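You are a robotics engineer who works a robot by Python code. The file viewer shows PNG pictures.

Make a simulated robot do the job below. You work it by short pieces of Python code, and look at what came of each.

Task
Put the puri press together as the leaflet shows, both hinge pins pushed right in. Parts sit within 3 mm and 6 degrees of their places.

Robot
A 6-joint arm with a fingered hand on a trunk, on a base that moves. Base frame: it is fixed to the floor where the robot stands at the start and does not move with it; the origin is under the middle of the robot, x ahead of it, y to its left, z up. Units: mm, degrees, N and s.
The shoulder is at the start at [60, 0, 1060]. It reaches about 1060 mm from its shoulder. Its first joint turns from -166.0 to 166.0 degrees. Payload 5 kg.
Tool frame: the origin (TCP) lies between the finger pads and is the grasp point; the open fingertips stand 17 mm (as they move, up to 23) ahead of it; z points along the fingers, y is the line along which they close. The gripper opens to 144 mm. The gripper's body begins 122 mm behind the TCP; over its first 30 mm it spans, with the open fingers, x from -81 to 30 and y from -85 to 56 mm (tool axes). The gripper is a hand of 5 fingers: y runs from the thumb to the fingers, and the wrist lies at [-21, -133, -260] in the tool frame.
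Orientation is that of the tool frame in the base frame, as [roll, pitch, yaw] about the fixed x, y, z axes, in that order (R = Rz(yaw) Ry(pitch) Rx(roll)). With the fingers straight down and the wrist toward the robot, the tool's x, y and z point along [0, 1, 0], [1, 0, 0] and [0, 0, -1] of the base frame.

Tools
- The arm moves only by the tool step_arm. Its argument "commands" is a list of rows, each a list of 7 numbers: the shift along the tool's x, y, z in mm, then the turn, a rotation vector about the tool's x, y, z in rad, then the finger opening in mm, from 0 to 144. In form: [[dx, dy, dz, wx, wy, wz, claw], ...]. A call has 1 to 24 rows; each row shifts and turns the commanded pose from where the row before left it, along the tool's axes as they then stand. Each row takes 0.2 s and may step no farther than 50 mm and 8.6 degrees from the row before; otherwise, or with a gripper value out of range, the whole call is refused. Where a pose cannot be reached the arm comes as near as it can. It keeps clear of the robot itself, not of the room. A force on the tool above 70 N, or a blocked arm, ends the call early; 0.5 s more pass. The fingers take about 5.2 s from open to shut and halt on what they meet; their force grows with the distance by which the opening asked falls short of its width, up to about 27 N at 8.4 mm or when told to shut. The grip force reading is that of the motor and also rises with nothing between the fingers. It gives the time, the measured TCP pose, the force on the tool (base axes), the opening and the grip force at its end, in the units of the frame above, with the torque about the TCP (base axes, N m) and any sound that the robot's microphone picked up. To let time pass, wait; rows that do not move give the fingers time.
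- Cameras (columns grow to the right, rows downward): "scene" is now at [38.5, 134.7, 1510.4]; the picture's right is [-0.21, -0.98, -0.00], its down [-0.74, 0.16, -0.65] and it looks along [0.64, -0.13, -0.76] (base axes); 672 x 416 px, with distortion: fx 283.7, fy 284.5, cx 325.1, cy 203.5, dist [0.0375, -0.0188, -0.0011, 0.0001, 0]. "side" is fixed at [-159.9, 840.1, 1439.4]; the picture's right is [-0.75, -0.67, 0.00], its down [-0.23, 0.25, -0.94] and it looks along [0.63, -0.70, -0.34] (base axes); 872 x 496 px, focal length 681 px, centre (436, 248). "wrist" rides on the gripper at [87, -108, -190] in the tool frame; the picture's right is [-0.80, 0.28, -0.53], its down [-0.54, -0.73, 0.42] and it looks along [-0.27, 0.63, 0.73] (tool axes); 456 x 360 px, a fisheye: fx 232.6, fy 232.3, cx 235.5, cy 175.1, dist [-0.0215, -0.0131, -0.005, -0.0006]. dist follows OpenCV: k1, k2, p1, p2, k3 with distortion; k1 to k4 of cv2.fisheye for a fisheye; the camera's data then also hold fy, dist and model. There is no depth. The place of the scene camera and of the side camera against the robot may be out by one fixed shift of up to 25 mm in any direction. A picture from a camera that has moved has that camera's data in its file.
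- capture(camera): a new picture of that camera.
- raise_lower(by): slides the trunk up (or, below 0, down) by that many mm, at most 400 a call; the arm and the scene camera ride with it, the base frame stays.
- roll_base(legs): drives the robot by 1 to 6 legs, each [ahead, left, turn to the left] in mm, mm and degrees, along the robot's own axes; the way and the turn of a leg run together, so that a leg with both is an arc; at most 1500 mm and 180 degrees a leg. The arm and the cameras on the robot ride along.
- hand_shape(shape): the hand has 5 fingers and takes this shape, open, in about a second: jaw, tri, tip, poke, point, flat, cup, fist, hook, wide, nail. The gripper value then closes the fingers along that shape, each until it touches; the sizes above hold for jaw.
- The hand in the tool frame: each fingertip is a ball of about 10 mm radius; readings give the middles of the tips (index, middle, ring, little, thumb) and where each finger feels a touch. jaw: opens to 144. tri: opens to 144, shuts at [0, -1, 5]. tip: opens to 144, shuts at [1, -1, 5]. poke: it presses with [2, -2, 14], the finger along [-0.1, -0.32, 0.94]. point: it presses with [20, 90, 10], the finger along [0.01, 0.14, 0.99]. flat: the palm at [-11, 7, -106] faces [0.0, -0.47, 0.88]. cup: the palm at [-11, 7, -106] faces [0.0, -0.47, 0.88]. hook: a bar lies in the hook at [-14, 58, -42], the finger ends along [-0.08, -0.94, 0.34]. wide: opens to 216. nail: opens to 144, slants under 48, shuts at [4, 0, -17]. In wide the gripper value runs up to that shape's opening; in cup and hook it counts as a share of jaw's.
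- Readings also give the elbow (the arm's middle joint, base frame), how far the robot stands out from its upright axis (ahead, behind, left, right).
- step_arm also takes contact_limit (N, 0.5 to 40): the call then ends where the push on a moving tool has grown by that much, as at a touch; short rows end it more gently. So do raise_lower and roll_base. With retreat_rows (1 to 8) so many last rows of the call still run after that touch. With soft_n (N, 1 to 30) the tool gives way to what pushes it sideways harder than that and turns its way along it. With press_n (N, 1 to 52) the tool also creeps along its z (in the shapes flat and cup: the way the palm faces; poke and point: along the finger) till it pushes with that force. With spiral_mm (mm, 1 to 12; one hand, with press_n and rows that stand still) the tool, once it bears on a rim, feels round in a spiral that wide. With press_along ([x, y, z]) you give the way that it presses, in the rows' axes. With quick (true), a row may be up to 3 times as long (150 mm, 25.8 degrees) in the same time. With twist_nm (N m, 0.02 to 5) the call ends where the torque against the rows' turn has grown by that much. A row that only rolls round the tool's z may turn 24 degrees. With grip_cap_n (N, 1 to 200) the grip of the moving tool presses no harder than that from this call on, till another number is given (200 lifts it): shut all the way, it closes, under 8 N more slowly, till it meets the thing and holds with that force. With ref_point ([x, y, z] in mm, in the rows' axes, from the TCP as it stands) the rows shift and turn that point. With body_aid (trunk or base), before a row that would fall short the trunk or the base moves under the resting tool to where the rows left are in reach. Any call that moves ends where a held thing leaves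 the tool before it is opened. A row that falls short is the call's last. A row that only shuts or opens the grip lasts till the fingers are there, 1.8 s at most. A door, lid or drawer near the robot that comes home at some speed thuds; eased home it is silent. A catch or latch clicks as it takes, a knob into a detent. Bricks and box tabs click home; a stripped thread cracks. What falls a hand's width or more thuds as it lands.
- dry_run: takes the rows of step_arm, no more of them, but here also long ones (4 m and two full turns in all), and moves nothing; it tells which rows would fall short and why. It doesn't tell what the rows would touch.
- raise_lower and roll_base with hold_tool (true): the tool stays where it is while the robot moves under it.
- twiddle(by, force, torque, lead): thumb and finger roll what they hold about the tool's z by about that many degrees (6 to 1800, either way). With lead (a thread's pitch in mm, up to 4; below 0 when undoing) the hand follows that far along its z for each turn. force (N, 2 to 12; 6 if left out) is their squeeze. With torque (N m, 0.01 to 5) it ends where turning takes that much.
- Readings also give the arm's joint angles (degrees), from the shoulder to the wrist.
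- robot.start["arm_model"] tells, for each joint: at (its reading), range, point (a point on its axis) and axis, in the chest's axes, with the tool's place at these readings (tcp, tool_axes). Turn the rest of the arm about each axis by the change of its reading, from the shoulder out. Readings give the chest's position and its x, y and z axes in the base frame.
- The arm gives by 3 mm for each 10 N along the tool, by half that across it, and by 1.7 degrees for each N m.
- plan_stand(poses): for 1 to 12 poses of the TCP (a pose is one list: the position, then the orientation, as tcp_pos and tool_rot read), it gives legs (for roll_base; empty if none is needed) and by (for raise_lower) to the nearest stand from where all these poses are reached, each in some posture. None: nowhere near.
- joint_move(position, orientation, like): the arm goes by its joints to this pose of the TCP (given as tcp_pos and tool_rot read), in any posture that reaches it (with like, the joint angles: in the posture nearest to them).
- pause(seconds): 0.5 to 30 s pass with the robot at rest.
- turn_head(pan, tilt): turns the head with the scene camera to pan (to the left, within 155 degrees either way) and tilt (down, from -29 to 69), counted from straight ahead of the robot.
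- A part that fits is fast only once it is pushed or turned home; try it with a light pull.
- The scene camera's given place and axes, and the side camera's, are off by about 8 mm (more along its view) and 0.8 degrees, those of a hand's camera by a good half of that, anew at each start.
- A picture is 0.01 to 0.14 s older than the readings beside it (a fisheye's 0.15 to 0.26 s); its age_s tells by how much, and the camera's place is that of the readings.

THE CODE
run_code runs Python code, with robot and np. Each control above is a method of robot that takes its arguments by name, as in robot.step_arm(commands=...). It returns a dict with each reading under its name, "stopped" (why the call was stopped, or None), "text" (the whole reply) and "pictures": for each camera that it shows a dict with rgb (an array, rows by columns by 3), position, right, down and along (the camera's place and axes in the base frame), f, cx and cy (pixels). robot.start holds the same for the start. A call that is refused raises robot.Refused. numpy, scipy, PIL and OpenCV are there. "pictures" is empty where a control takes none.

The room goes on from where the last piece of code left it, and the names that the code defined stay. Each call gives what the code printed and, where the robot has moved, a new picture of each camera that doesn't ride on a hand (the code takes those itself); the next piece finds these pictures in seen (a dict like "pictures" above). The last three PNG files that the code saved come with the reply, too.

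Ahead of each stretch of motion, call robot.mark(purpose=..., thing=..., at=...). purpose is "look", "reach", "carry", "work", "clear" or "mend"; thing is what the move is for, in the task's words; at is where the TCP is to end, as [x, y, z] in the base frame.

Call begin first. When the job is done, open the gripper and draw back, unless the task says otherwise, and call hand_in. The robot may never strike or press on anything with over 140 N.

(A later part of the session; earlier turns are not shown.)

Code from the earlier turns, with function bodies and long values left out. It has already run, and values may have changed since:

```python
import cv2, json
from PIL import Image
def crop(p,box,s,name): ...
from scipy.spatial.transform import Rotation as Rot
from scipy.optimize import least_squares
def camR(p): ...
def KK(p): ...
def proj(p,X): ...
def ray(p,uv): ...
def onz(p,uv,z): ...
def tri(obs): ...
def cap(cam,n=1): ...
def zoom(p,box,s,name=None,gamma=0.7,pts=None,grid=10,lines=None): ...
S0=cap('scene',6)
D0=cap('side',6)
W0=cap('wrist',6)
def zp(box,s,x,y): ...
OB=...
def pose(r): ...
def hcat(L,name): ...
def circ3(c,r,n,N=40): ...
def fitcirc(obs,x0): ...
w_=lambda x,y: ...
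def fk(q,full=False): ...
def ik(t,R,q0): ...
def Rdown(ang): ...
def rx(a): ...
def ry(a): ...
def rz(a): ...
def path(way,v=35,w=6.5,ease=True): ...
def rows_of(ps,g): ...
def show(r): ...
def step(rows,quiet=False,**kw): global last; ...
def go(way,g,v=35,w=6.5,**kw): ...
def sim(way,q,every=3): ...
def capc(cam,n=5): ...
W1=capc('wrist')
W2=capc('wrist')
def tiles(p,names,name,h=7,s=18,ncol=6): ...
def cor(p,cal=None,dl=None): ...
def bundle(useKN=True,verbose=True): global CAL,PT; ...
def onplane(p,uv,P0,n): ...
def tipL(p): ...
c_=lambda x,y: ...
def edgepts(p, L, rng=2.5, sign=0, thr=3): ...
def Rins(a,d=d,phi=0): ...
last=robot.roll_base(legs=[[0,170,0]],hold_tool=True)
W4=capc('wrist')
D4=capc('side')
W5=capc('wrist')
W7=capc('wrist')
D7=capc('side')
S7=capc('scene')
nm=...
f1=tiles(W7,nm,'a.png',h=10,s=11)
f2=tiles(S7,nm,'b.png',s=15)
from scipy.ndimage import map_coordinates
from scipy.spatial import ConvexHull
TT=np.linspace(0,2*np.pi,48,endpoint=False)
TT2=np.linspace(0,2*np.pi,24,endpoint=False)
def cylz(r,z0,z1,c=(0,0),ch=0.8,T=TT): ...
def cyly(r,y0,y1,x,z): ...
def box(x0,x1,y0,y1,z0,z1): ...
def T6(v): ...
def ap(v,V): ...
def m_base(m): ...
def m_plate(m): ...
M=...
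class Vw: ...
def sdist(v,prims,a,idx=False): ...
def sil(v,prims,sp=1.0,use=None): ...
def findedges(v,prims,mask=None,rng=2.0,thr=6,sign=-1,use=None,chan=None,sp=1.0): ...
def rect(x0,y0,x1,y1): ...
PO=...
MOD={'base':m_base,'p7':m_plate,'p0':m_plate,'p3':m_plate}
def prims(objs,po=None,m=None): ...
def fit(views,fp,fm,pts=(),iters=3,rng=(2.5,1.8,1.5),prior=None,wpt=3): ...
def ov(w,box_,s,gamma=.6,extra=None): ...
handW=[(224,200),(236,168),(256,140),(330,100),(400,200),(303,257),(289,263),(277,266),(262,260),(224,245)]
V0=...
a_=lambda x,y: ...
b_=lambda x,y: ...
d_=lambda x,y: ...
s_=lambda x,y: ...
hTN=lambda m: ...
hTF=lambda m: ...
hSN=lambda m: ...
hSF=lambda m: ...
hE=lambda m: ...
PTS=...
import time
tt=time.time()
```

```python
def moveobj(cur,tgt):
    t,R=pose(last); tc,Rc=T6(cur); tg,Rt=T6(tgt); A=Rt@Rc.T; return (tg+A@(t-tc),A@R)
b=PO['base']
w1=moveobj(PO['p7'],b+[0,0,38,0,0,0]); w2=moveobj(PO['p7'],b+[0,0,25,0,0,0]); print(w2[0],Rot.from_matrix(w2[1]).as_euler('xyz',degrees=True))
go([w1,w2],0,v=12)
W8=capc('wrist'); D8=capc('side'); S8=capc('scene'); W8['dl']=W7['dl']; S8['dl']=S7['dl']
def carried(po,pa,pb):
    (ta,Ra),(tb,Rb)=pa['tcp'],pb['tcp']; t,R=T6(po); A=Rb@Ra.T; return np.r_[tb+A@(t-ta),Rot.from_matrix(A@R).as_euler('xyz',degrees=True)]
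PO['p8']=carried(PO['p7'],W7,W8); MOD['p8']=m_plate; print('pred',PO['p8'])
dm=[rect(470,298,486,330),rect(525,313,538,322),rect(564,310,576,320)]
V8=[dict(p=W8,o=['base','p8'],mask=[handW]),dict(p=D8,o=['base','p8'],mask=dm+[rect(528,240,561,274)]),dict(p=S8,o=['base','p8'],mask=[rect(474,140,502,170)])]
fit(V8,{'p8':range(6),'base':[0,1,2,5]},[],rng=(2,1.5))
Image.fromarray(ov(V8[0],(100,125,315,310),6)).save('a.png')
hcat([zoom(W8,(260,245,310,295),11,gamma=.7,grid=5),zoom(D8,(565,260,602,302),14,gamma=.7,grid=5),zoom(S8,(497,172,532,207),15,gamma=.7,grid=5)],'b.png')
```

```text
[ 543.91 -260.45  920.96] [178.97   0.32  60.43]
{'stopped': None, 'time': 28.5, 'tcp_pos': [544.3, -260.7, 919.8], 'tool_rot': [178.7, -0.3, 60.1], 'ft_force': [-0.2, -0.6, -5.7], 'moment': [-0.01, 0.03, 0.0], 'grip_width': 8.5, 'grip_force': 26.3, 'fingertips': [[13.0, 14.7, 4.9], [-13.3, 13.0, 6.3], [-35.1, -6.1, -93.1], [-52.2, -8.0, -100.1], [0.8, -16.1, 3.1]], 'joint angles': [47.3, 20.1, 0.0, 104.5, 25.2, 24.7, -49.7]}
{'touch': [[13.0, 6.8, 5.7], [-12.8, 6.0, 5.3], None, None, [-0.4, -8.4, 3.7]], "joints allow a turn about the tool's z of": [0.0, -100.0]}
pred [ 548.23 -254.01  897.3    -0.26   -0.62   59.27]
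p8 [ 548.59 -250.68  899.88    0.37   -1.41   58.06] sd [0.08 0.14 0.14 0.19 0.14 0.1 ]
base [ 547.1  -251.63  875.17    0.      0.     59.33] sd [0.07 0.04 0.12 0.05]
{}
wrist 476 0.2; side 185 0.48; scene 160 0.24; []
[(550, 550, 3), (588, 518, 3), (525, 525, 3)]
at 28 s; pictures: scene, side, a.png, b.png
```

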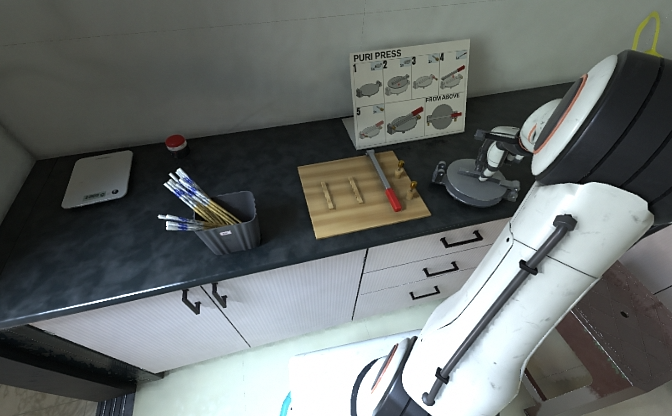

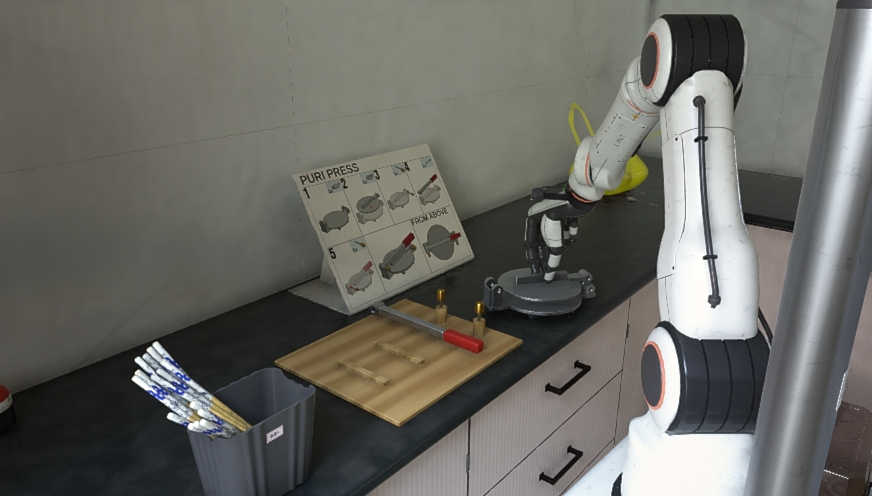

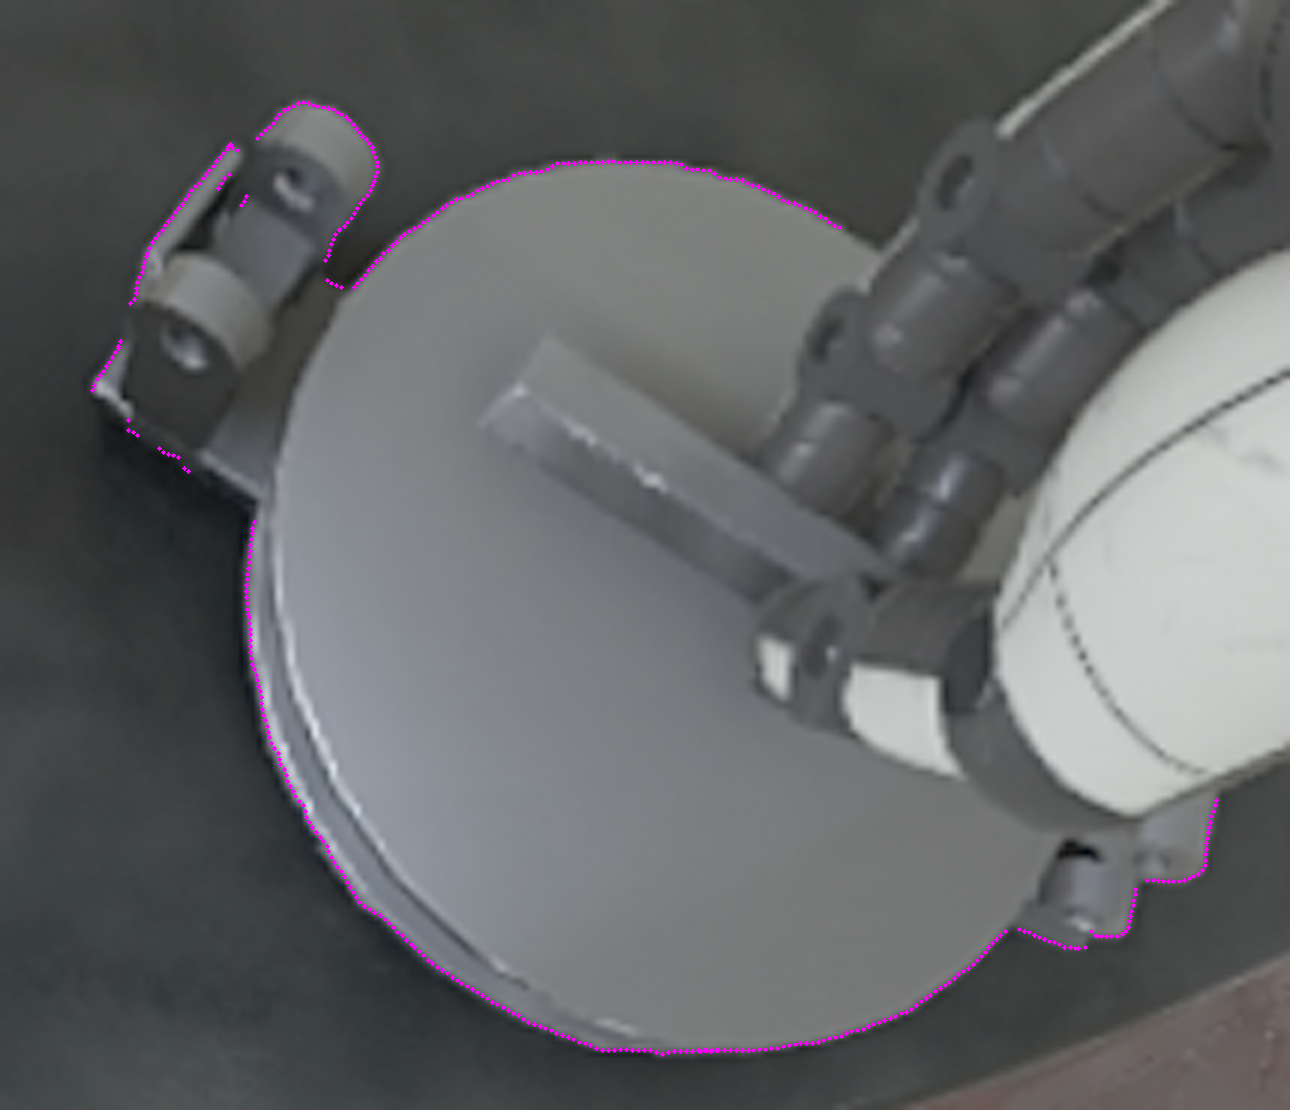

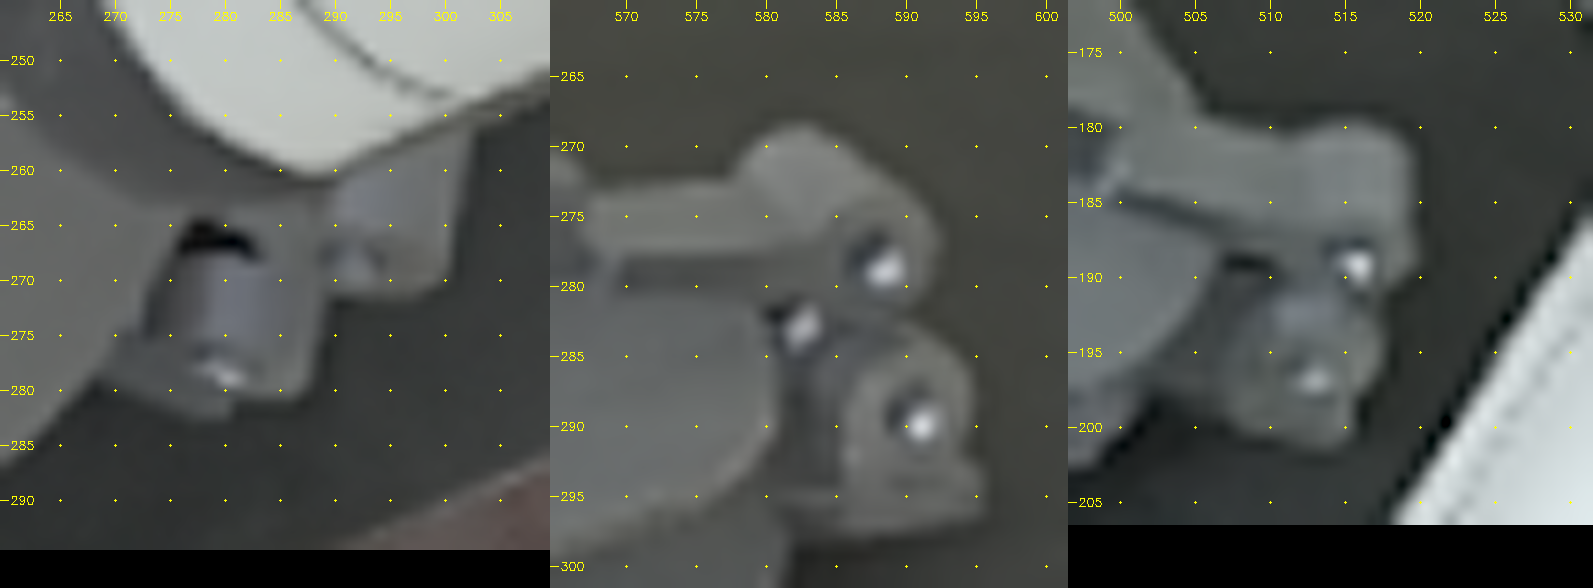

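```python
PO['base']=np.array([547.59,-253.9,873.38,0,0,59.6])
def m_board(m): return [box(-m['bx'],m['bx'],-m['by'],m['by'],-m['bt'],0)]
M.update(bx=144,by=169.6,bt=6.5); MOD['board']=m_board; PO['board']=np.r_[np.mean([PT[k] for k in('c_fl','c_fr','c_nr','c_nl')],0),0,0,2.75]
SIG={'wrist':np.array([1.2,1.2,1.2,.25,.25,.25]),'scene':np.array([1,1,1,.08,.08,.08])}
def fit2(views,fp,fm,pts=(),iters=3,rng=(2.5,1.8,1.5),prior=None,wpt=3,quiet=False,freecam=True):
    pics=list({id(w['p']):w['p'] for w in views if w['p']['cam']!='side'}.values()) if freecam else []
    for p in pics: p['dl']=np.array(p.get('dl',np.zeros(6)),float)
    keys=[(PO[o],i,o) for o,ii in fp.items() for i in ii]+[(M,k,'M') for k in fm]+[(p['dl'],i,id(p)) for p in pics for i in range(6)]
    m0=dict(M)
    def rv(w):
        v=Vw(w['p'],w['c']); return w.get('w',1)*(sdist(v,prims(w['o']),v.U(w['e']))-M['b_'+w['p']['cam']])
    def ro():
        r=[wpt*(proj(cor(p),ap(PO[o],fn(M)) if o else fn)[0]-uv) for p,uv,o,fn in pts]
        r.append([(M[k]-m0[k])*(3 if k.startswith('b_') else .3) for k in fm])
        return np.concatenate(r)
    def rp(): return np.concatenate([p['dl']/SIG[p['cam']]*1.0 for p in pics]+[prior(PO,M) if prior else []])
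    for it in range(iters):
        for w in views:
            w.setdefault('c',PO[w['o'][0]][:3].copy()); w['e']=findedges(Vw(w['p'],w['c']),prims(w['o']),w.get('mask'),rng[min(it,len(rng)-1)],**w.get('kw',{}))
        vs=[w for w in views if len(w['e'])>0]
        for gn in range(4):
            bl=[rv(w) for w in vs]+[ro(),rp()]; off=np.r_[0,np.cumsum([len(b) for b in bl])]; r=np.concatenate(bl); J=np.zeros((len(r),len(keys)))
            for j,(c,k,tag) in enumerate(keys):
                c[k]+=.01
                for i,w in enumerate(vs):
                    if tag=='M' or tag in w['o'] or tag==id(w['p']): J[off[i]:off[i+1],j]=(rv(w)-bl[i])/.01
                J[off[-3]:off[-2],j]=(ro()-bl[-2])/.01; J[off[-2]:,j]=(rp()-bl[-1])/.01
                c[k]-=.01
            wt=1/(1+(r/.6)**2); wt[off[-3]:off[-2]]=1/(1+(bl[-2]/(.8*wpt))**2); wt[off[-2]:]=1
            H=J.T@(J*wt[:,None])+1e-3*np.eye(len(keys)); dx=-np.linalg.solve(H,J.T@(wt*r))
            for (c,k,tag),a in zip(keys,dx): c[k]+=float(np.clip(a,-3,3))
    sd=np.sqrt(np.diag(np.linalg.inv(H)))*.6
    for o in fp: print(o,PO[o],'sd',np.array([sd[j] for j,k in enumerate(keys) if k[2]==o]))
    if fm: print({k:round(float(M[k]),2) for k in fm})
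    if not quiet:
        print([(w['p']['cam'],w['o'][-1],len(w['e']),round(float(np.median(np.abs(rv(w)))),2)) for w in vs])
        print([np.round(proj(cor(p),ap(PO[o],fn(M)))[0]-uv,1).tolist() for p,uv,o,fn in pts if o])
        for p in pics: print(p['cam'],p['dl'])
def rel(o,ref='base'):
    tb,Rb=T6(PO[ref]); t,R=T6(PO[o]); return np.r_[Rb.T@(t-tb),Rot.from_matrix(Rb.T@R).as_euler('xyz',degrees=True)]
def lm(pics): return [(p,uv,None,PT[n]) for n in OB for p,uv in OB[n] if any(p is q for q in pics) and not n.startswith('c_')]
def vboard(p,mask=None):
    H,Wd=p['rgb'].shape[:2]; mk=[rect(-999,-999,4,999),rect(-999,-999,999,4),rect(Wd-5,-999,1999,999),rect(-999,H-5,999,1999)]
    return dict(p=p,o=['board'],mask=mk+(mask or []),kw=dict(chan=[.6,.4,0],thr=20,sp=3.),w=.8)
VB=[vboard(p) for p in(W0,S0,D0,W1,W2,W7,S7,W8,S8)]
b_=lambda x,y:zp((260,245),11,x,y); d_=lambda x,y:zp((565,260),14,x-550,y); s_=lambda x,y:zp((497,172),15,x-1068,y)
PTS8=[(D8,d_(878,262),'p8',hE),(S8,s_(1354,260),'p8',hE),(S8,s_(1312,376),'base',hSN)]
VA=V0[:11]+V8+VB
tt=time.time()
fit2(VA,{'base':[0,1,2,5],'board':[0,1,2,5],'p7':range(6),'p8':range(6),'p0':[0,1,2,4,5]},list(M),PTS+PTS8+lm([W0,S0,W1,W2,W7,S7]),wpt=2)
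print(time.time()-tt)
for o in('p7','p8'): print(o,rel(o),'eye',ap(rel(o),(-M['Le'],0,M['he'])))
```

```text
base [ 547.18 -253.72  872.84    0.      0.     59.44] sd [0.15 0.18 0.22 0.06]
board [608.56  87.77 859.86   0.     0.     2.63] sd [0.16 0.12 0.21 0.03]
p7 [ 542.85 -249.62  926.4    -0.41    0.4    58.71] sd [0.18 0.24 0.25 0.19 0.16 0.15]
p8 [ 548.28 -251.88  898.32   -0.17   -1.02   58.18] sd [0.2  0.27 0.3  0.27 0.21 0.19]
p0 [834.91 290.98 855.11   0.     0.45  55.96] sd [0.26 0.18 0.19 0.09 0.11]
{'Rb': 84.66, 'tb': 6.6, 'Lt': 104.04, 'Ls': 104.31, 'ht': 32.68, 'hs': 8.38, 'rl': 10.53, 'gi': 13.09, 'go': 23.34, 'wl': 8.71, 'e1': 14.93, 'e2': 14.88, 'gt': 24.77, 'zt': 5.58, 'w0': 12.62, 'w1': 14.56, 'gw': 12.67, 'hw': 32.47, 'Rp': 85.0, 'tp': 1.4, 're': 10.61, 'we': 12.12, 'Le': 103.57, 'he': 6.78, 'b_wrist': -0.15, 'b_side': 0.02, 'b_scene': -0.13, 'bx': 143.79, 'by': 168.79, 'bt': 6.25}
[('wrist', 'base', 287, 0.17), ('scene', 'base', 213, 0.13), ('side', 'base', 222, 0.13), ('wrist', 'p7', 467, 0.17), ('side', 'p7', 246, 0.13), ('scene', 'p7', 180, 0.13), ('wrist', 'p0', 173, 0.08), ('wrist', 'p0', 431, 0.14), ('side', 'p0', 229, 0.18), ('wrist', 'p0', 101, 0.15), ('scene', 'p0', 129, 0.12), ('wrist', 'p8', 482, 0.15), ('side', 'p8', 194, 0.13), ('scene', 'p8', 168, 0.14), ('wrist', 'board', 122, 0.09), ('scene', 'board', 122, 0.11), ('side', 'board', 161, 0.14), ('wrist', 'board', 203, 0.1), ('wrist', 'board', 89, 0.18), ('wrist', 'board', 129, 0.13), ('scene', 'board', 116, 0.11), ('wrist', 'board', 137, 0.18), ('scene', 'board', 115, 0.11)]
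[[-0.4, -1.1], [-0.5, -0.4], [-0.0, 0.1], [-0.6, -0.0], [-0.3, -0.0], [-0.5, -0.3], [0.0, -0.6], [-0.2, -0.2], [-0.3, -0.4], [-0.3, -0.4], [-0.1, -0.6]]
wrist [ 0.02  1.61 -0.    0.09  0.01  0.08]
scene [-0.14  0.72 -0.16  0.   -0.02  0.02]
wrist [-0.3   0.92  0.01  0.09 -0.13  0.18]
scene [ 0.13  0.39  0.08  0.01  0.   -0.  ]
wrist [-0.26  0.21  0.93 -0.06  0.09  0.05]
wrist [ 0.85  0.94  1.34  0.02 -0.01  0.02]
wrist [-0.21  1.74  2.38  0.13  0.05 -0.07]
scene [ 0.21  0.23  0.21 -0.01  0.   -0.02]
18.53953194618225
p7 [ 1.33  5.81 53.56 -0.41  0.4  -0.73] eye [-102.18    7.18   61.06]
p8 [ 2.15 -0.02 25.49 -0.17 -1.02 -1.26] eye [-101.5     2.28   30.41]
at 28 s; pictures: none, as the robot has not moved
```

```python
def inbase(v):
    t,R=T6(v); tb,Rb=T6(PO['base']); return np.r_[tb+Rb@t,Rot.from_matrix(Rb@R).as_euler('xyz',degrees=True)]
w1=moveobj(PO['p8'],inbase([-.5,0,24.5,0,0,0])); w2=moveobj(PO['p8'],inbase([-.5,0,5,0,0,0]))
rows=rows_of([pose(last),w1],0)+[[0,0,0,0,0,0,0]]+rows_of(path([w1,w2],v=3,ease=False),0)
step(rows,contact_limit=2.5)
def look3(prevW,prevS):
    W=capc('wrist'); D=capc('side'); S=capc('scene'); W['dl']=prevW['dl'].copy(); S['dl']=prevS['dl'].copy(); return W,D,S
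W9,D9,S9=look3(W8,S8)
PO['p9']=carried(PO['p8'],W8,W9); MOD['p9']=m_plate; print('pred',rel('p9'))
V9=[dict(p=W9,o=['base','p9'],mask=[handW]),dict(p=D9,o=['base','p9'],mask=dm+[rect(528,240,561,280)]),dict(p=S9,o=['base','p9'],mask=[rect(472,140,500,174)])]
fit2(V9+[vboard(W9),vboard(S9)],{'p9':range(6)},[])
print(rel('p9'),'eye',ap(rel('p9'),(-M['Le'],0,M['he'])))
Image.fromarray(ov(V9[0],(100,110,315,310),6)).save('a.png')
hcat([zoom(W9,(260,245,310,295),11,gamma=.7,grid=5),zoom(D9,(565,260,602,302),14,gamma=.7,grid=5),zoom(S9,(497,172,532,207),15,gamma=.7,grid=5)],'b.png')
```

```text
{'stopped': None, 'time': 30.6, 'tcp_pos': [542.8, -262.5, 900.6], 'tool_rot': [179.0, 0.8, 61.7], 'ft_force': [0.3, 0.2, -4.8], 'moment': [-0.01, -0.04, 0.03], 'grip_width': 8.6, 'grip_force': 27.2, 'fingertips': [[10.6, 13.8, 5.3], [-13.0, 12.7, 4.4], [-35.1, -6.1, -93.1], [-52.2, -8.0, -100.1], [0.3, -16.1, 4.6]], 'joint angles': [47.4, 21.8, 0.0, 104.9, 28.2, 22.7, -53.7]}
{'touch': [[12.1, 7.4, 5.0], [-12.7, 6.2, 5.0], None, None, [0.2, -8.0, 4.2]], "joints allow a turn about the tool's z of": [0.0, -100.0]}
pred [-0.62  0.73  6.11  0.09  0.09  0.34]
p9 [ 546.21 -254.88  878.35    0.29    1.61   58.59] sd [0.11 0.25 0.23 0.23 0.21 0.21]
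[('wrist', 'p9', 505, 0.21), ('side', 'p9', 190, 0.14), ('scene', 'p9', 169, 0.13), ('wrist', 'board', 133, 0.22), ('scene', 'board', 114, 0.1)]
[]
wrist [-0.7   0.37  0.87  0.1   0.13  0.07]
scene [ 0.22  0.12  0.23 -0.01  0.   -0.04]
[-1.49  0.24  5.52  0.29  1.61 -0.85] eye [-104.82    1.75   15.2 ]
[(550, 550, 3), (588, 518, 3), (525, 525, 3)]
at 31 s; pictures: scene, side, a.png, b.png
```

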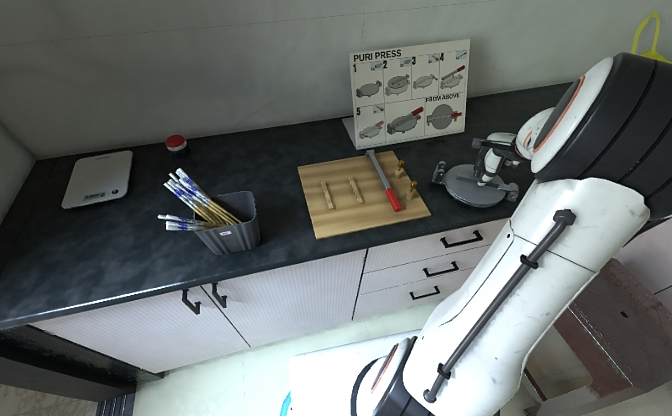

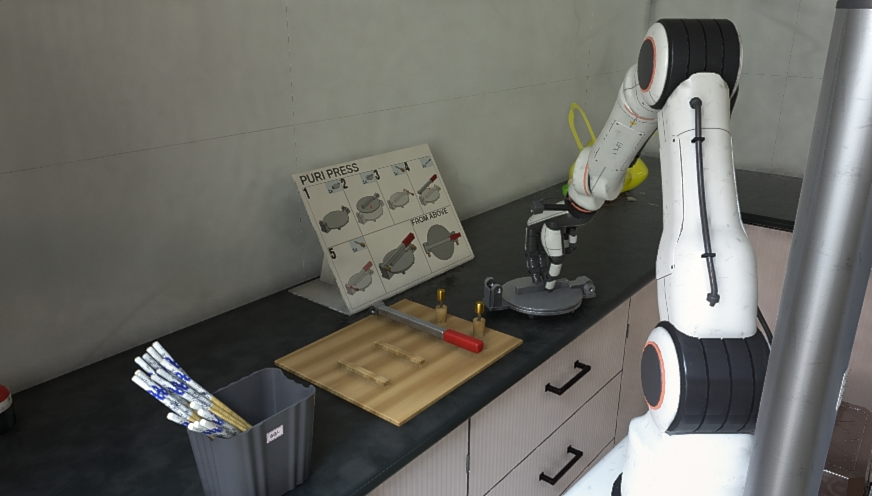

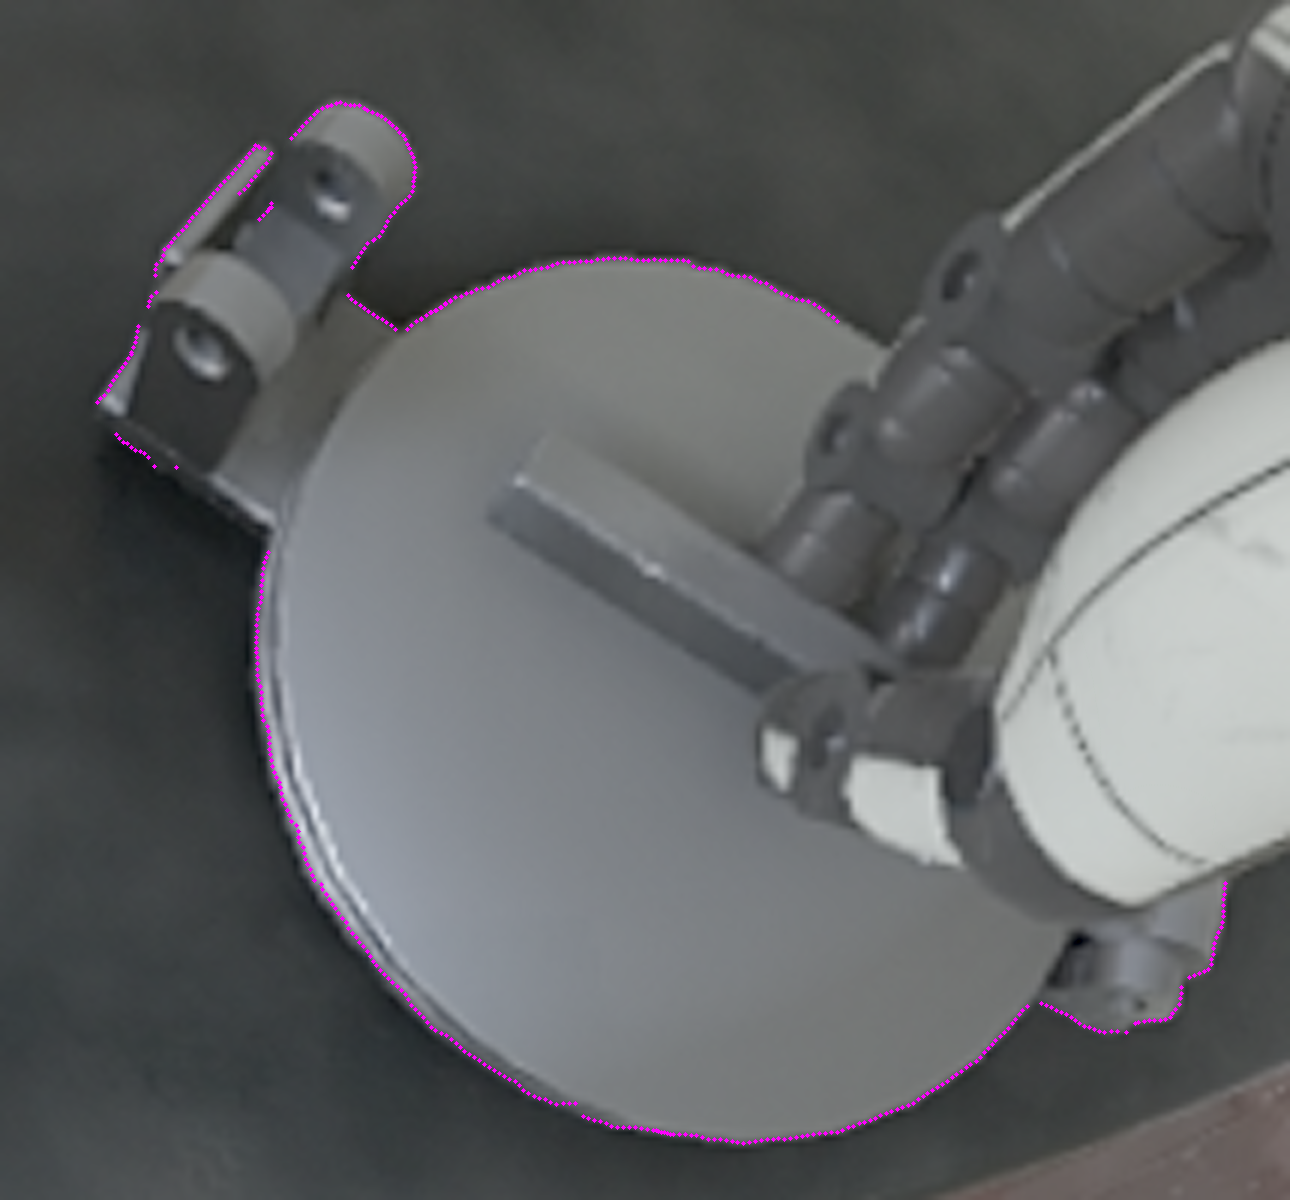

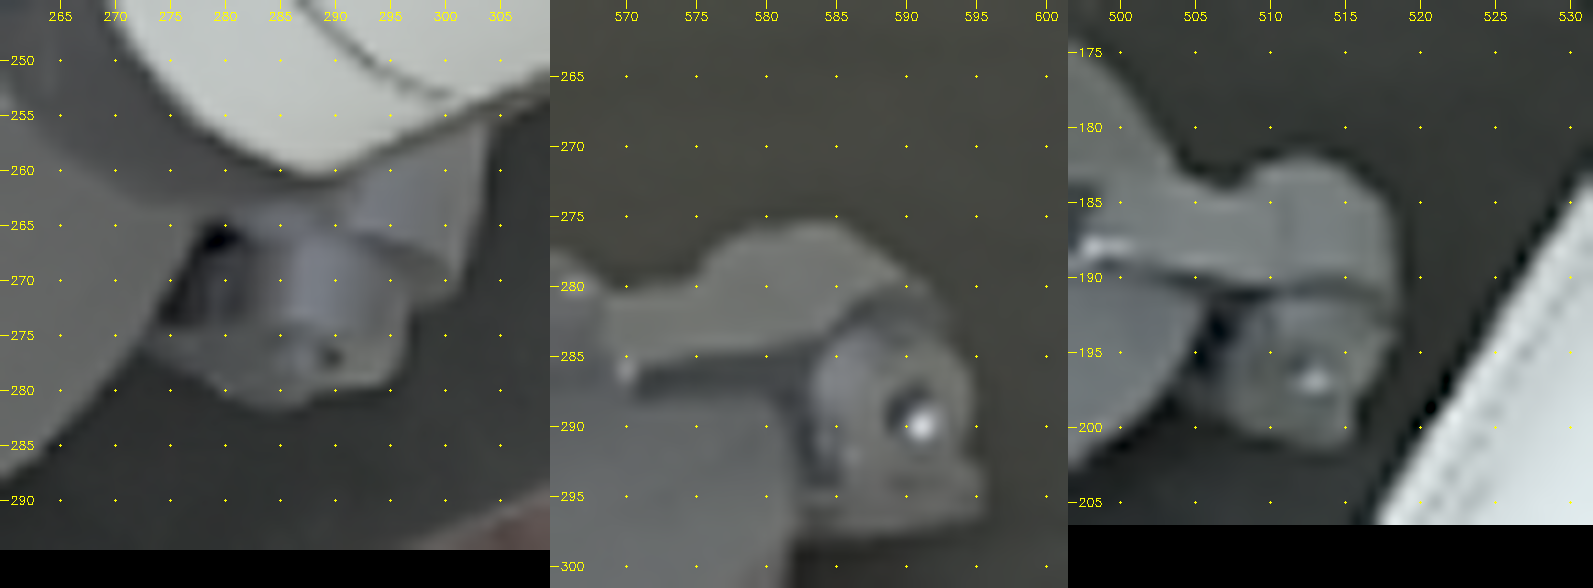

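```python
w1=moveobj(PO['p9'],inbase([-.6,0,2.5,0.1,0.7,-.3]))
rows=rows_of(path([pose(last),w1],v=2,ease=False),0)+[[0,0,1.2,0,0,0,0]]*5
step(rows,contact_limit=4.5)
W10,D10,S10=look3(W9,S9)
PO['p10']=carried(PO['p9'],W9,W10); MOD['p10']=m_plate; print('pred',rel('p10'))
V10=[dict(p=W10,o=['base','p10'],mask=[handW]),dict(p=D10,o=['base','p10'],mask=dm+[rect(528,240,561,282)]),dict(p=S10,o=['base','p10'],mask=[rect(472,140,500,176)])]
fit2(V10+[vboard(W10),vboard(S10)],{'p10':range(6)},[])
print(rel('p10'),'eye',ap(rel('p10'),(-M['Le'],0,M['he'])))
Image.fromarray(ov(V10[0],(100,110,315,310),6)).save('a.png')
hcat([zoom(W10,(260,245,310,295),11,gamma=.7,grid=5),zoom(D10,(565,260,602,302),14,gamma=.7,grid=5),zoom(S10,(497,172,532,207),15,gamma=.7,grid=5)],'b.png')
```

```text
{'stopped': "stopped in row 4: the force on the tool changed by as much as was asked; the commanded pose now lies on the row's line, as far along as the tool got", 'time': 31.8, 'tcp_pos': [543.9, -261.5, 898.1], 'tool_rot': [178.8, -0.1, 62.1], 'ft_force': [-0.4, -0.5, -4.2], 'moment': [0.0, -0.06, 0.0], 'grip_width': 8.6, 'grip_force': 27.3, 'fingertips': [[10.6, 13.8, 5.3], [-13.0, 12.7, 4.4], [-35.1, -6.1, -93.1], [-52.2, -8.0, -100.1], [0.3, -16.1, 4.6]], 'joint angles': [47.8, 22.4, 0.0, 104.7, 31.4, 23.4, -57.3]}
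{'touch': [[11.9, 6.6, 5.0], [-13.5, 5.8, 4.4], None, None, [-0.6, -8.5, 4.1]], "joints allow a turn about the tool's z of": [0.0, -100.0], 'stopped in row 4': "the force on the tool changed by as much as was asked; the commanded pose now lies on the row's line, as far along as the tool got"}
pred [ 0.27 -0.2   3.15  0.14  0.7  -0.45]
p10 [ 547.8  -253.82  875.78    0.14   -0.1    57.52] sd [0.14 0.3  0.23 0.3  0.24 0.65]
[('wrist', 'p10', 497, 0.19), ('side', 'p10', 192, 0.14), ('scene', 'p10', 170, 0.15), ('wrist', 'board', 134, 0.23), ('scene', 'board', 114, 0.11)]
[]
wrist [-1.76 -0.16  0.34  0.23 -0.01  0.  ]
scene [ 0.25  0.16  0.2  -0.01  0.01 -0.03]
[ 0.23 -0.58  2.94  0.14 -0.1  -1.92] eye [-103.3     2.87    9.53]
[(550, 550, 3), (588, 518, 3), (525, 525, 3)]
at 32 s; pictures: scene, side, a.png, b.png
```

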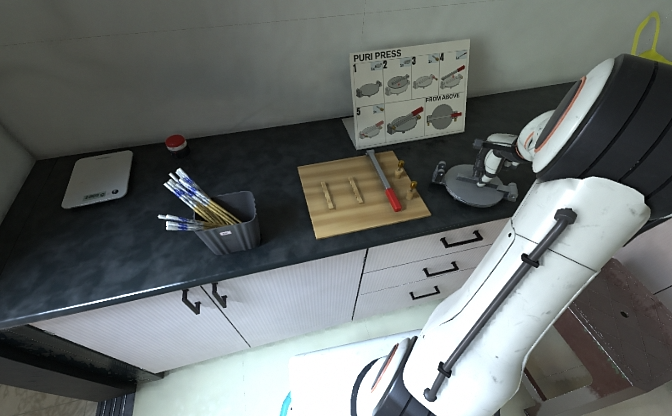

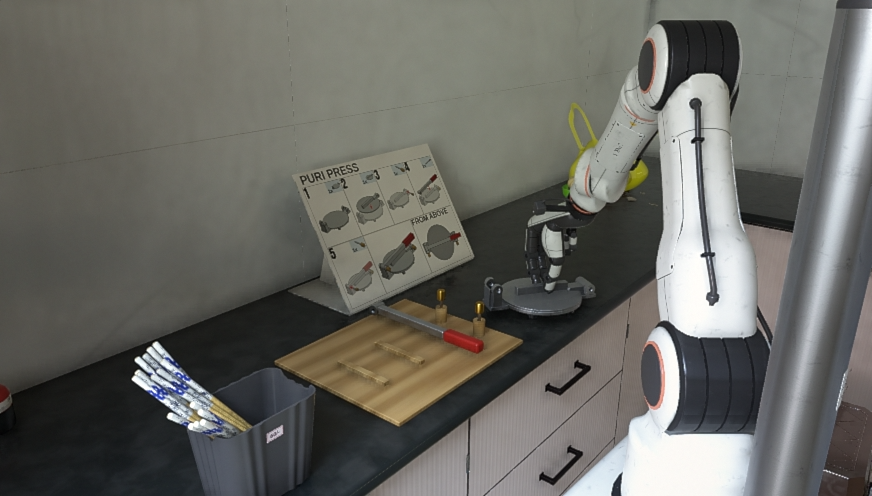

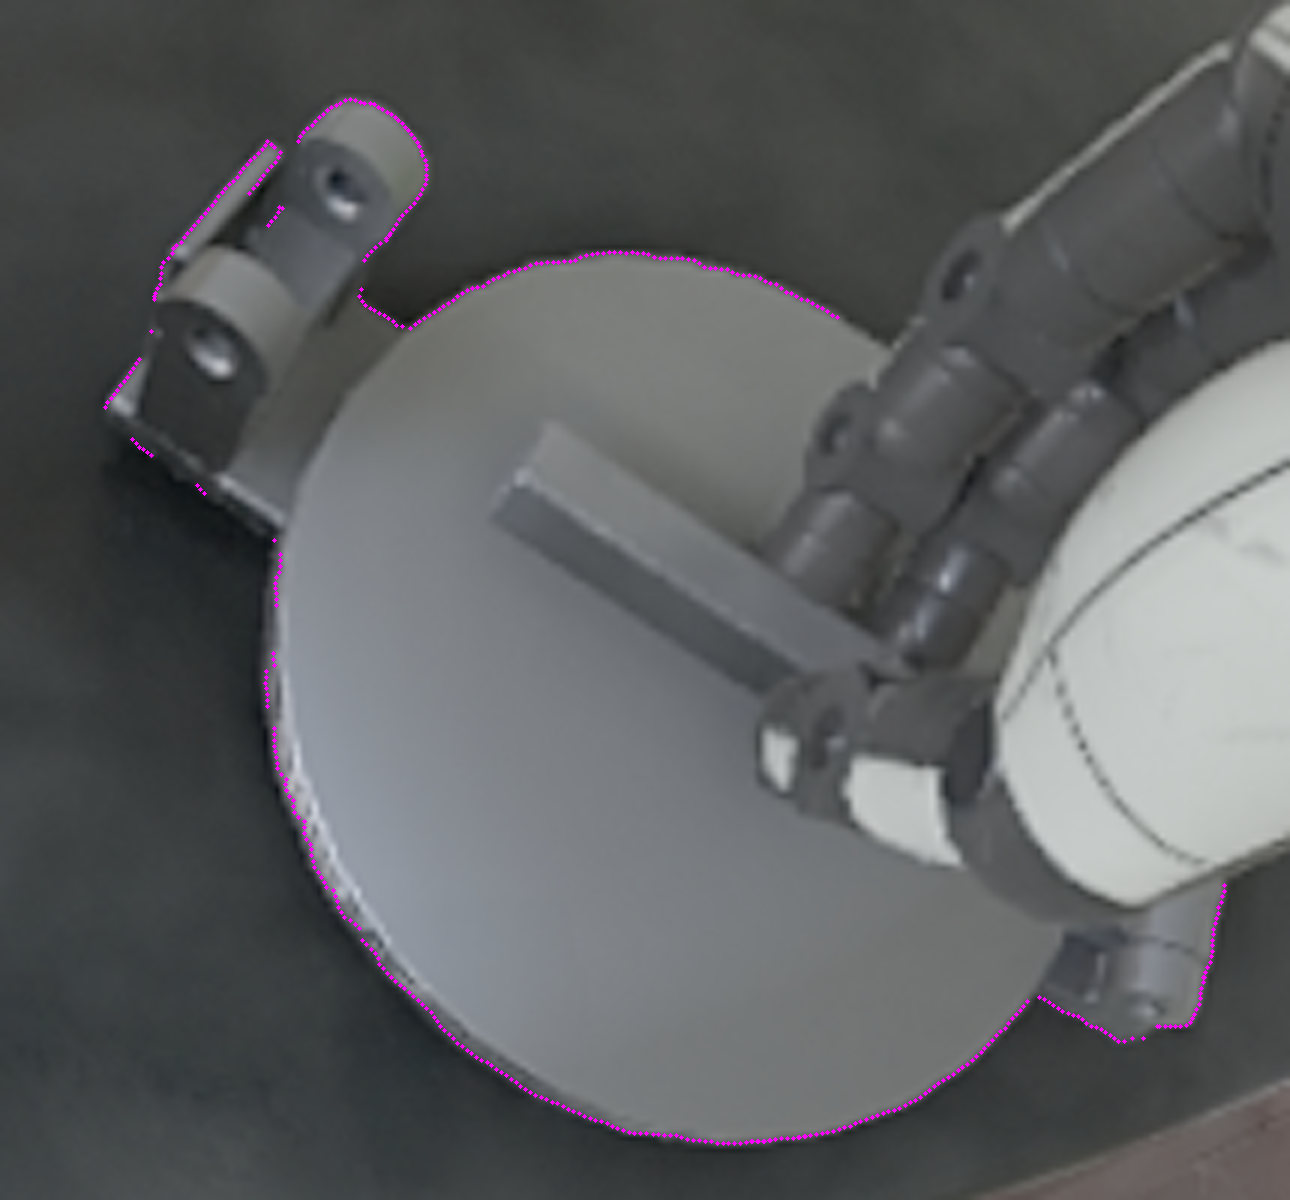

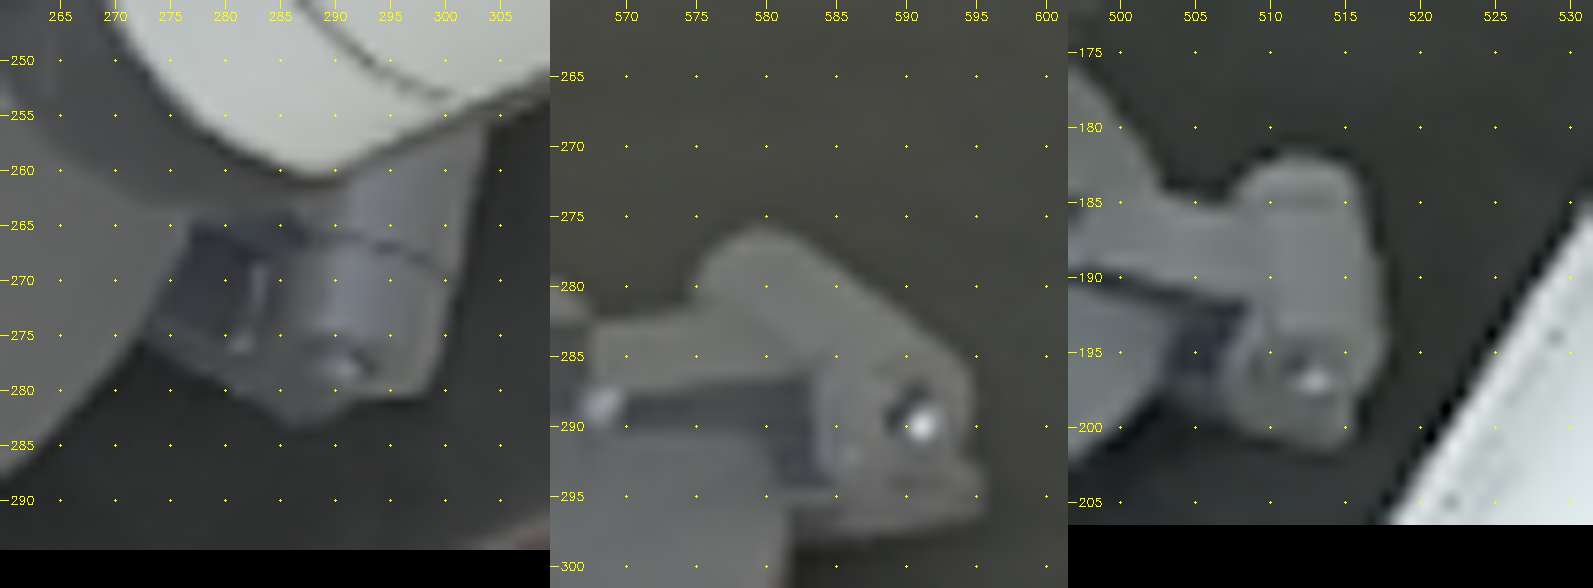

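```python
step([[-.5,0,1.0,0,0,0,0],[-.1,0,1.5,0,0,0,0],[0,0,0,0,0,0,0],[0,0,0,0,0,0,0]])
def measplate(name,prev,Wp,Sp,wm):
    W,D,S=look3(Wp,Sp); PO[name]=inbase([0,0,1.8,0,0,0]); MOD[name]=m_plate
    V=[dict(p=W,o=['base',name],mask=wm),dict(p=D,o=['base',name],mask=dm+[rect(524,240,565,282)]),dict(p=S,o=['base',name],mask=[rect(470,140,502,176)])]
    fit2(V+[vboard(W),vboard(S)],{name:range(6)},[],prior=lambda po,m:[rel(name)[5]/.5])
    print(rel(name),'eye',ap(rel(name),(-M['Le'],0,M['he']))); return W,D,S,V
W11,D11,S11,V11=measplate('p11','p10',W10,S10,[handW])
hcat([zoom(W11,(260,245,310,295),11,gamma=.7,grid=5),zoom(D11,(565,260,602,302),14,gamma=.7,grid=5),zoom(S11,(497,172,532,207),15,gamma=.7,grid=5)],'b.png')
```

```text
{'stopped': None, 'time': 32.8, 'tcp_pos': [543.5, -262.0, 897.9], 'tool_rot': [178.7, 0.0, 62.0], 'ft_force': [1.8, -0.2, 1.6], 'moment': [0.0, -0.03, 0.01], 'grip_width': 8.6, 'grip_force': 27.0, 'fingertips': [[10.6, 13.8, 5.3], [-13.0, 12.7, 4.4], [-35.1, -6.1, -93.1], [-52.2, -8.0, -100.1], [-0.8, -15.0, 4.2]], 'joint angles': [48.0, 22.5, 0.0, 104.7, 31.8, 23.4, -57.7]}
{'mean force': [0.92, 0.97, 0.57], 'touch': [[11.9, 6.6, 4.7], [-12.6, 5.7, 5.4], None, None, [-0.3, -8.2, 4.0]], "joints allow a turn about the tool's z of": [0.0, -100.0]}
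p11 [ 547.1  -254.33  875.12   -0.69    0.06   59.32] sd [0.11 0.23 0.23 0.25 0.22 0.27]
[('wrist', 'p11', 510, 0.27), ('side', 'p11', 184, 0.18), ('scene', 'p11', 164, 0.13), ('wrist', 'board', 128, 0.21), ('scene', 'board', 117, 0.11)]
[]
wrist [-1.97  0.99  1.72  0.12  0.17 -0.08]
scene [ 0.23  0.16  0.16 -0.01  0.01 -0.03]
[-0.56 -0.24  2.28 -0.69  0.06 -0.12] eye [-104.13    0.07    9.17]
[(550, 550, 3), (588, 518, 3), (525, 525, 3)]
at 33 s; pictures: scene, side, b.png
```

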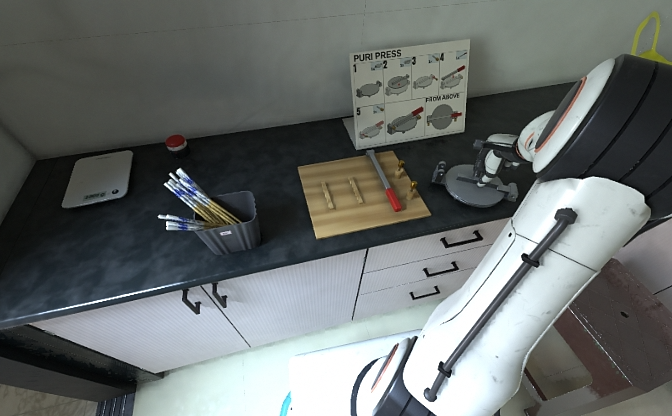

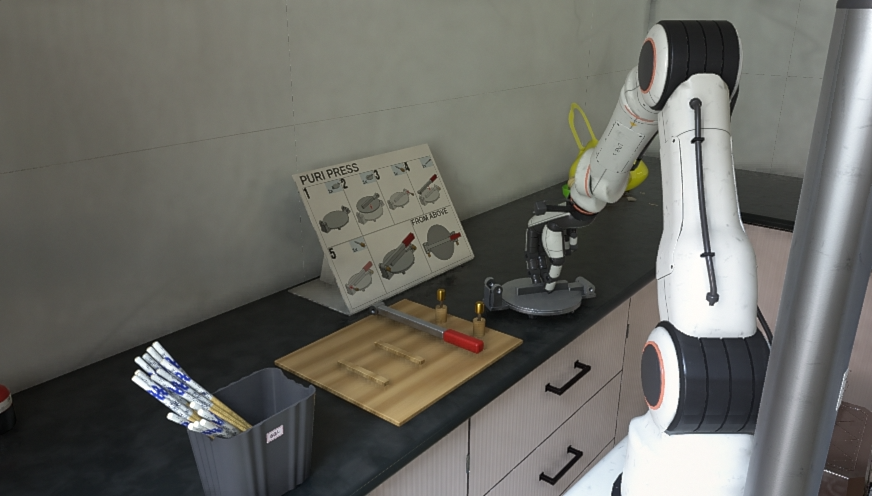

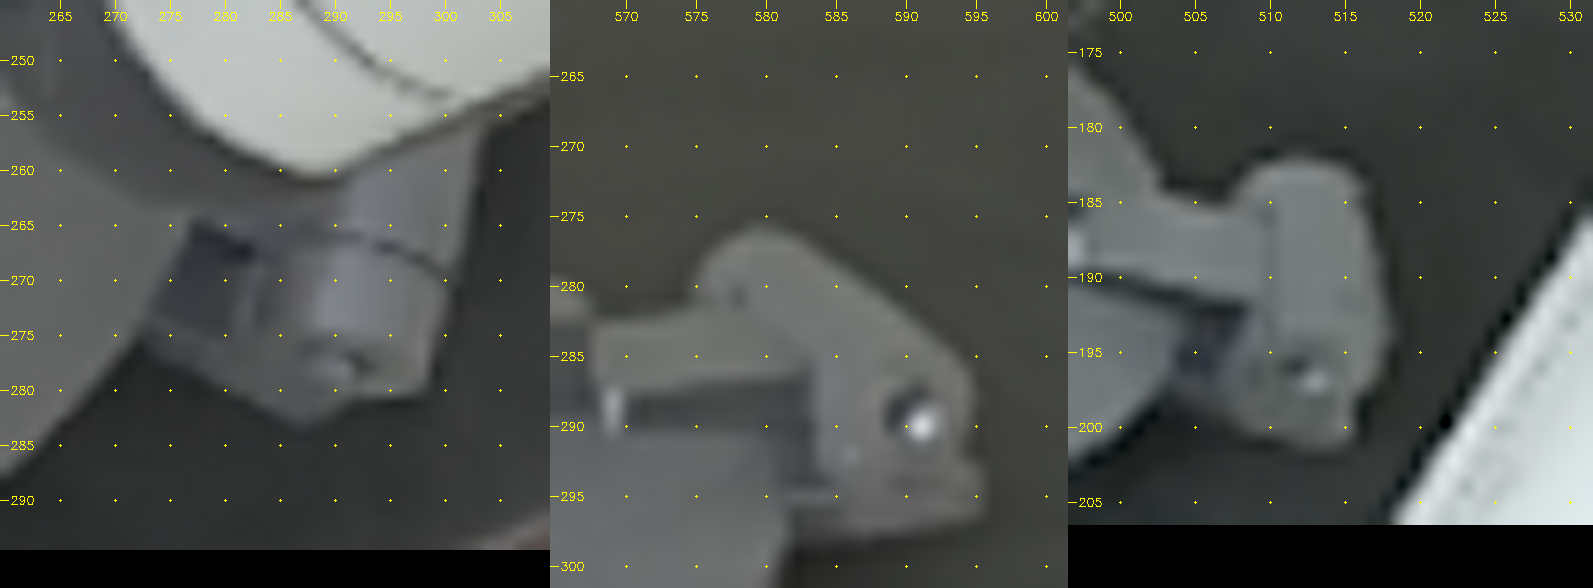

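```python
def chanimg(p,chan):
    f=p['rgbf']
    if chan is None: return f.mean(2)
    if isinstance(chan,str): return 200*(f[...,0]-f[...,2])/(f[...,0]+f[...,2]+15)
    return f@np.array(chan,np.float32)
def findedges(v,prims,mask=None,rng=2.0,thr=6,sign=-1,use=None,chan=None,sp=1.0):
    A,N=sil(v,prims,sp,use=use)
    if len(A)==0: return np.zeros((0,2))
    a=v.toimg(A); n=v.toimg(A+N)-a; n/=np.linalg.norm(n,axis=1)[:,None]
    g=chanimg(v.p,chan); s=np.arange(-rng,rng+.01,.1)
    q=a[:,None]+s[None,:,None]*n[:,None]; val=map_coordinates(g,[q[...,1],q[...,0]],order=3,prefilter=False); dv=np.gradient(val,.1,axis=1); dv=np.abs(dv) if sign==0 else sign*dv
    i=dv.argmax(1); k=(dv.max(1)>thr)&(i>0)&(i<len(s)-1); e=q[np.arange(len(i)),i][k]
    for poly in (mask or []):
        if len(e): e=e[[cv2.pointPolygonTest(np.array(poly,np.float32),(float(x),float(y)),False)<0 for x,y in e]]
    return e
M.update(rh=7.5,lh=10.5)
def m_head(m): return [cylz(m['rh'],-m['lh'],m['lh'],ch=1.0,T=TT2)]
for n in('pinfar','pinnear'): PO[n]=np.r_[PT[n],0,0,0]; MOD[n]=m_head
VP=[dict(p=p,o=[n],kw=dict(chan='gold',thr=8)) for p in(W1,W2,W7,W8,W9,W10,W11,D0,W0) for n in('pinfar','pinnear')]
fit2(VP,{'pinfar':range(5),'pinnear':range(5)},['rh','lh'],freecam=False)
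def around(p,X,h,s,**kw):
    u,v=np.round(proj(cor(p),X)[0]).astype(int); return zoom(p,(max(u-h,0),max(v-h,0),u+h,v+h),s,**kw)
def sill(p,o):
    v=Vw(p,PO[o[0]][:3]); out=[]
    for V in prims(o):
        b=v.P(V); b=b[ConvexHull(b).vertices]; b=np.vstack([b,b[:1]]); b=np.vstack([np.linspace(b[i],b[i+1],max(2,int(np.linalg.norm(b[i+1]-b[i])/4))) for i in range(len(b)-1)]); out.append(v.toimg(b))
    return out
hcat([around(p,PO['pinfar'][:3]-[0,0,20],h,s,grid=0,lines=sill(p,['pinfar'])) for p,h,s in((W11,32,8),(W2,21,12),(D0,21,12))],'a.png')
hcat([around(p,PO['pinnear'][:3]-[0,0,20],h,s,grid=0,lines=sill(p,['pinnear'])) for p,h,s in((W11,32,8),(W1,21,12),(D0,21,12))],'b.png')
```

```text
pinfar [636.78 -46.7  912.38   0.79   3.53   0.  ] sd [0.18 0.09 0.21 1.   2.  ]
pinnear [546.56 -50.87 912.33  -0.89   4.48   0.  ] sd [0.08 0.08 0.2  0.78 0.84]
{'rh': 7.45, 'lh': 8.84}
[('wrist', 'pinfar', 42, 0.38), ('wrist', 'pinnear', 47, 0.2), ('wrist', 'pinfar', 22, 0.8), ('wrist', 'pinnear', 23, 0.79), ('wrist', 'pinfar', 51, 0.17), ('wrist', 'pinnear', 55, 0.29), ('wrist', 'pinfar', 54, 0.18), ('wrist', 'pinnear', 64, 0.26), ('wrist', 'pinfar', 58, 0.23), ('wrist', 'pinnear', 71, 0.18), ('wrist', 'pinfar', 56, 0.18), ('wrist', 'pinnear', 72, 0.23), ('wrist', 'pinfar', 55, 0.16), ('wrist', 'pinnear', 70, 0.22), ('side', 'pinfar', 30, 0.55), ('side', 'pinnear', 34, 0.53), ('wrist', 'pinfar', 19, 0.24), ('wrist', 'pinnear', 27, 0.47)]
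[]
[(512, 512, 3), (504, 504, 3), (504, 504, 3)]
[(512, 440, 3), (504, 504, 3), (504, 504, 3)]
at 33 s; pictures: a.png, b.png
```

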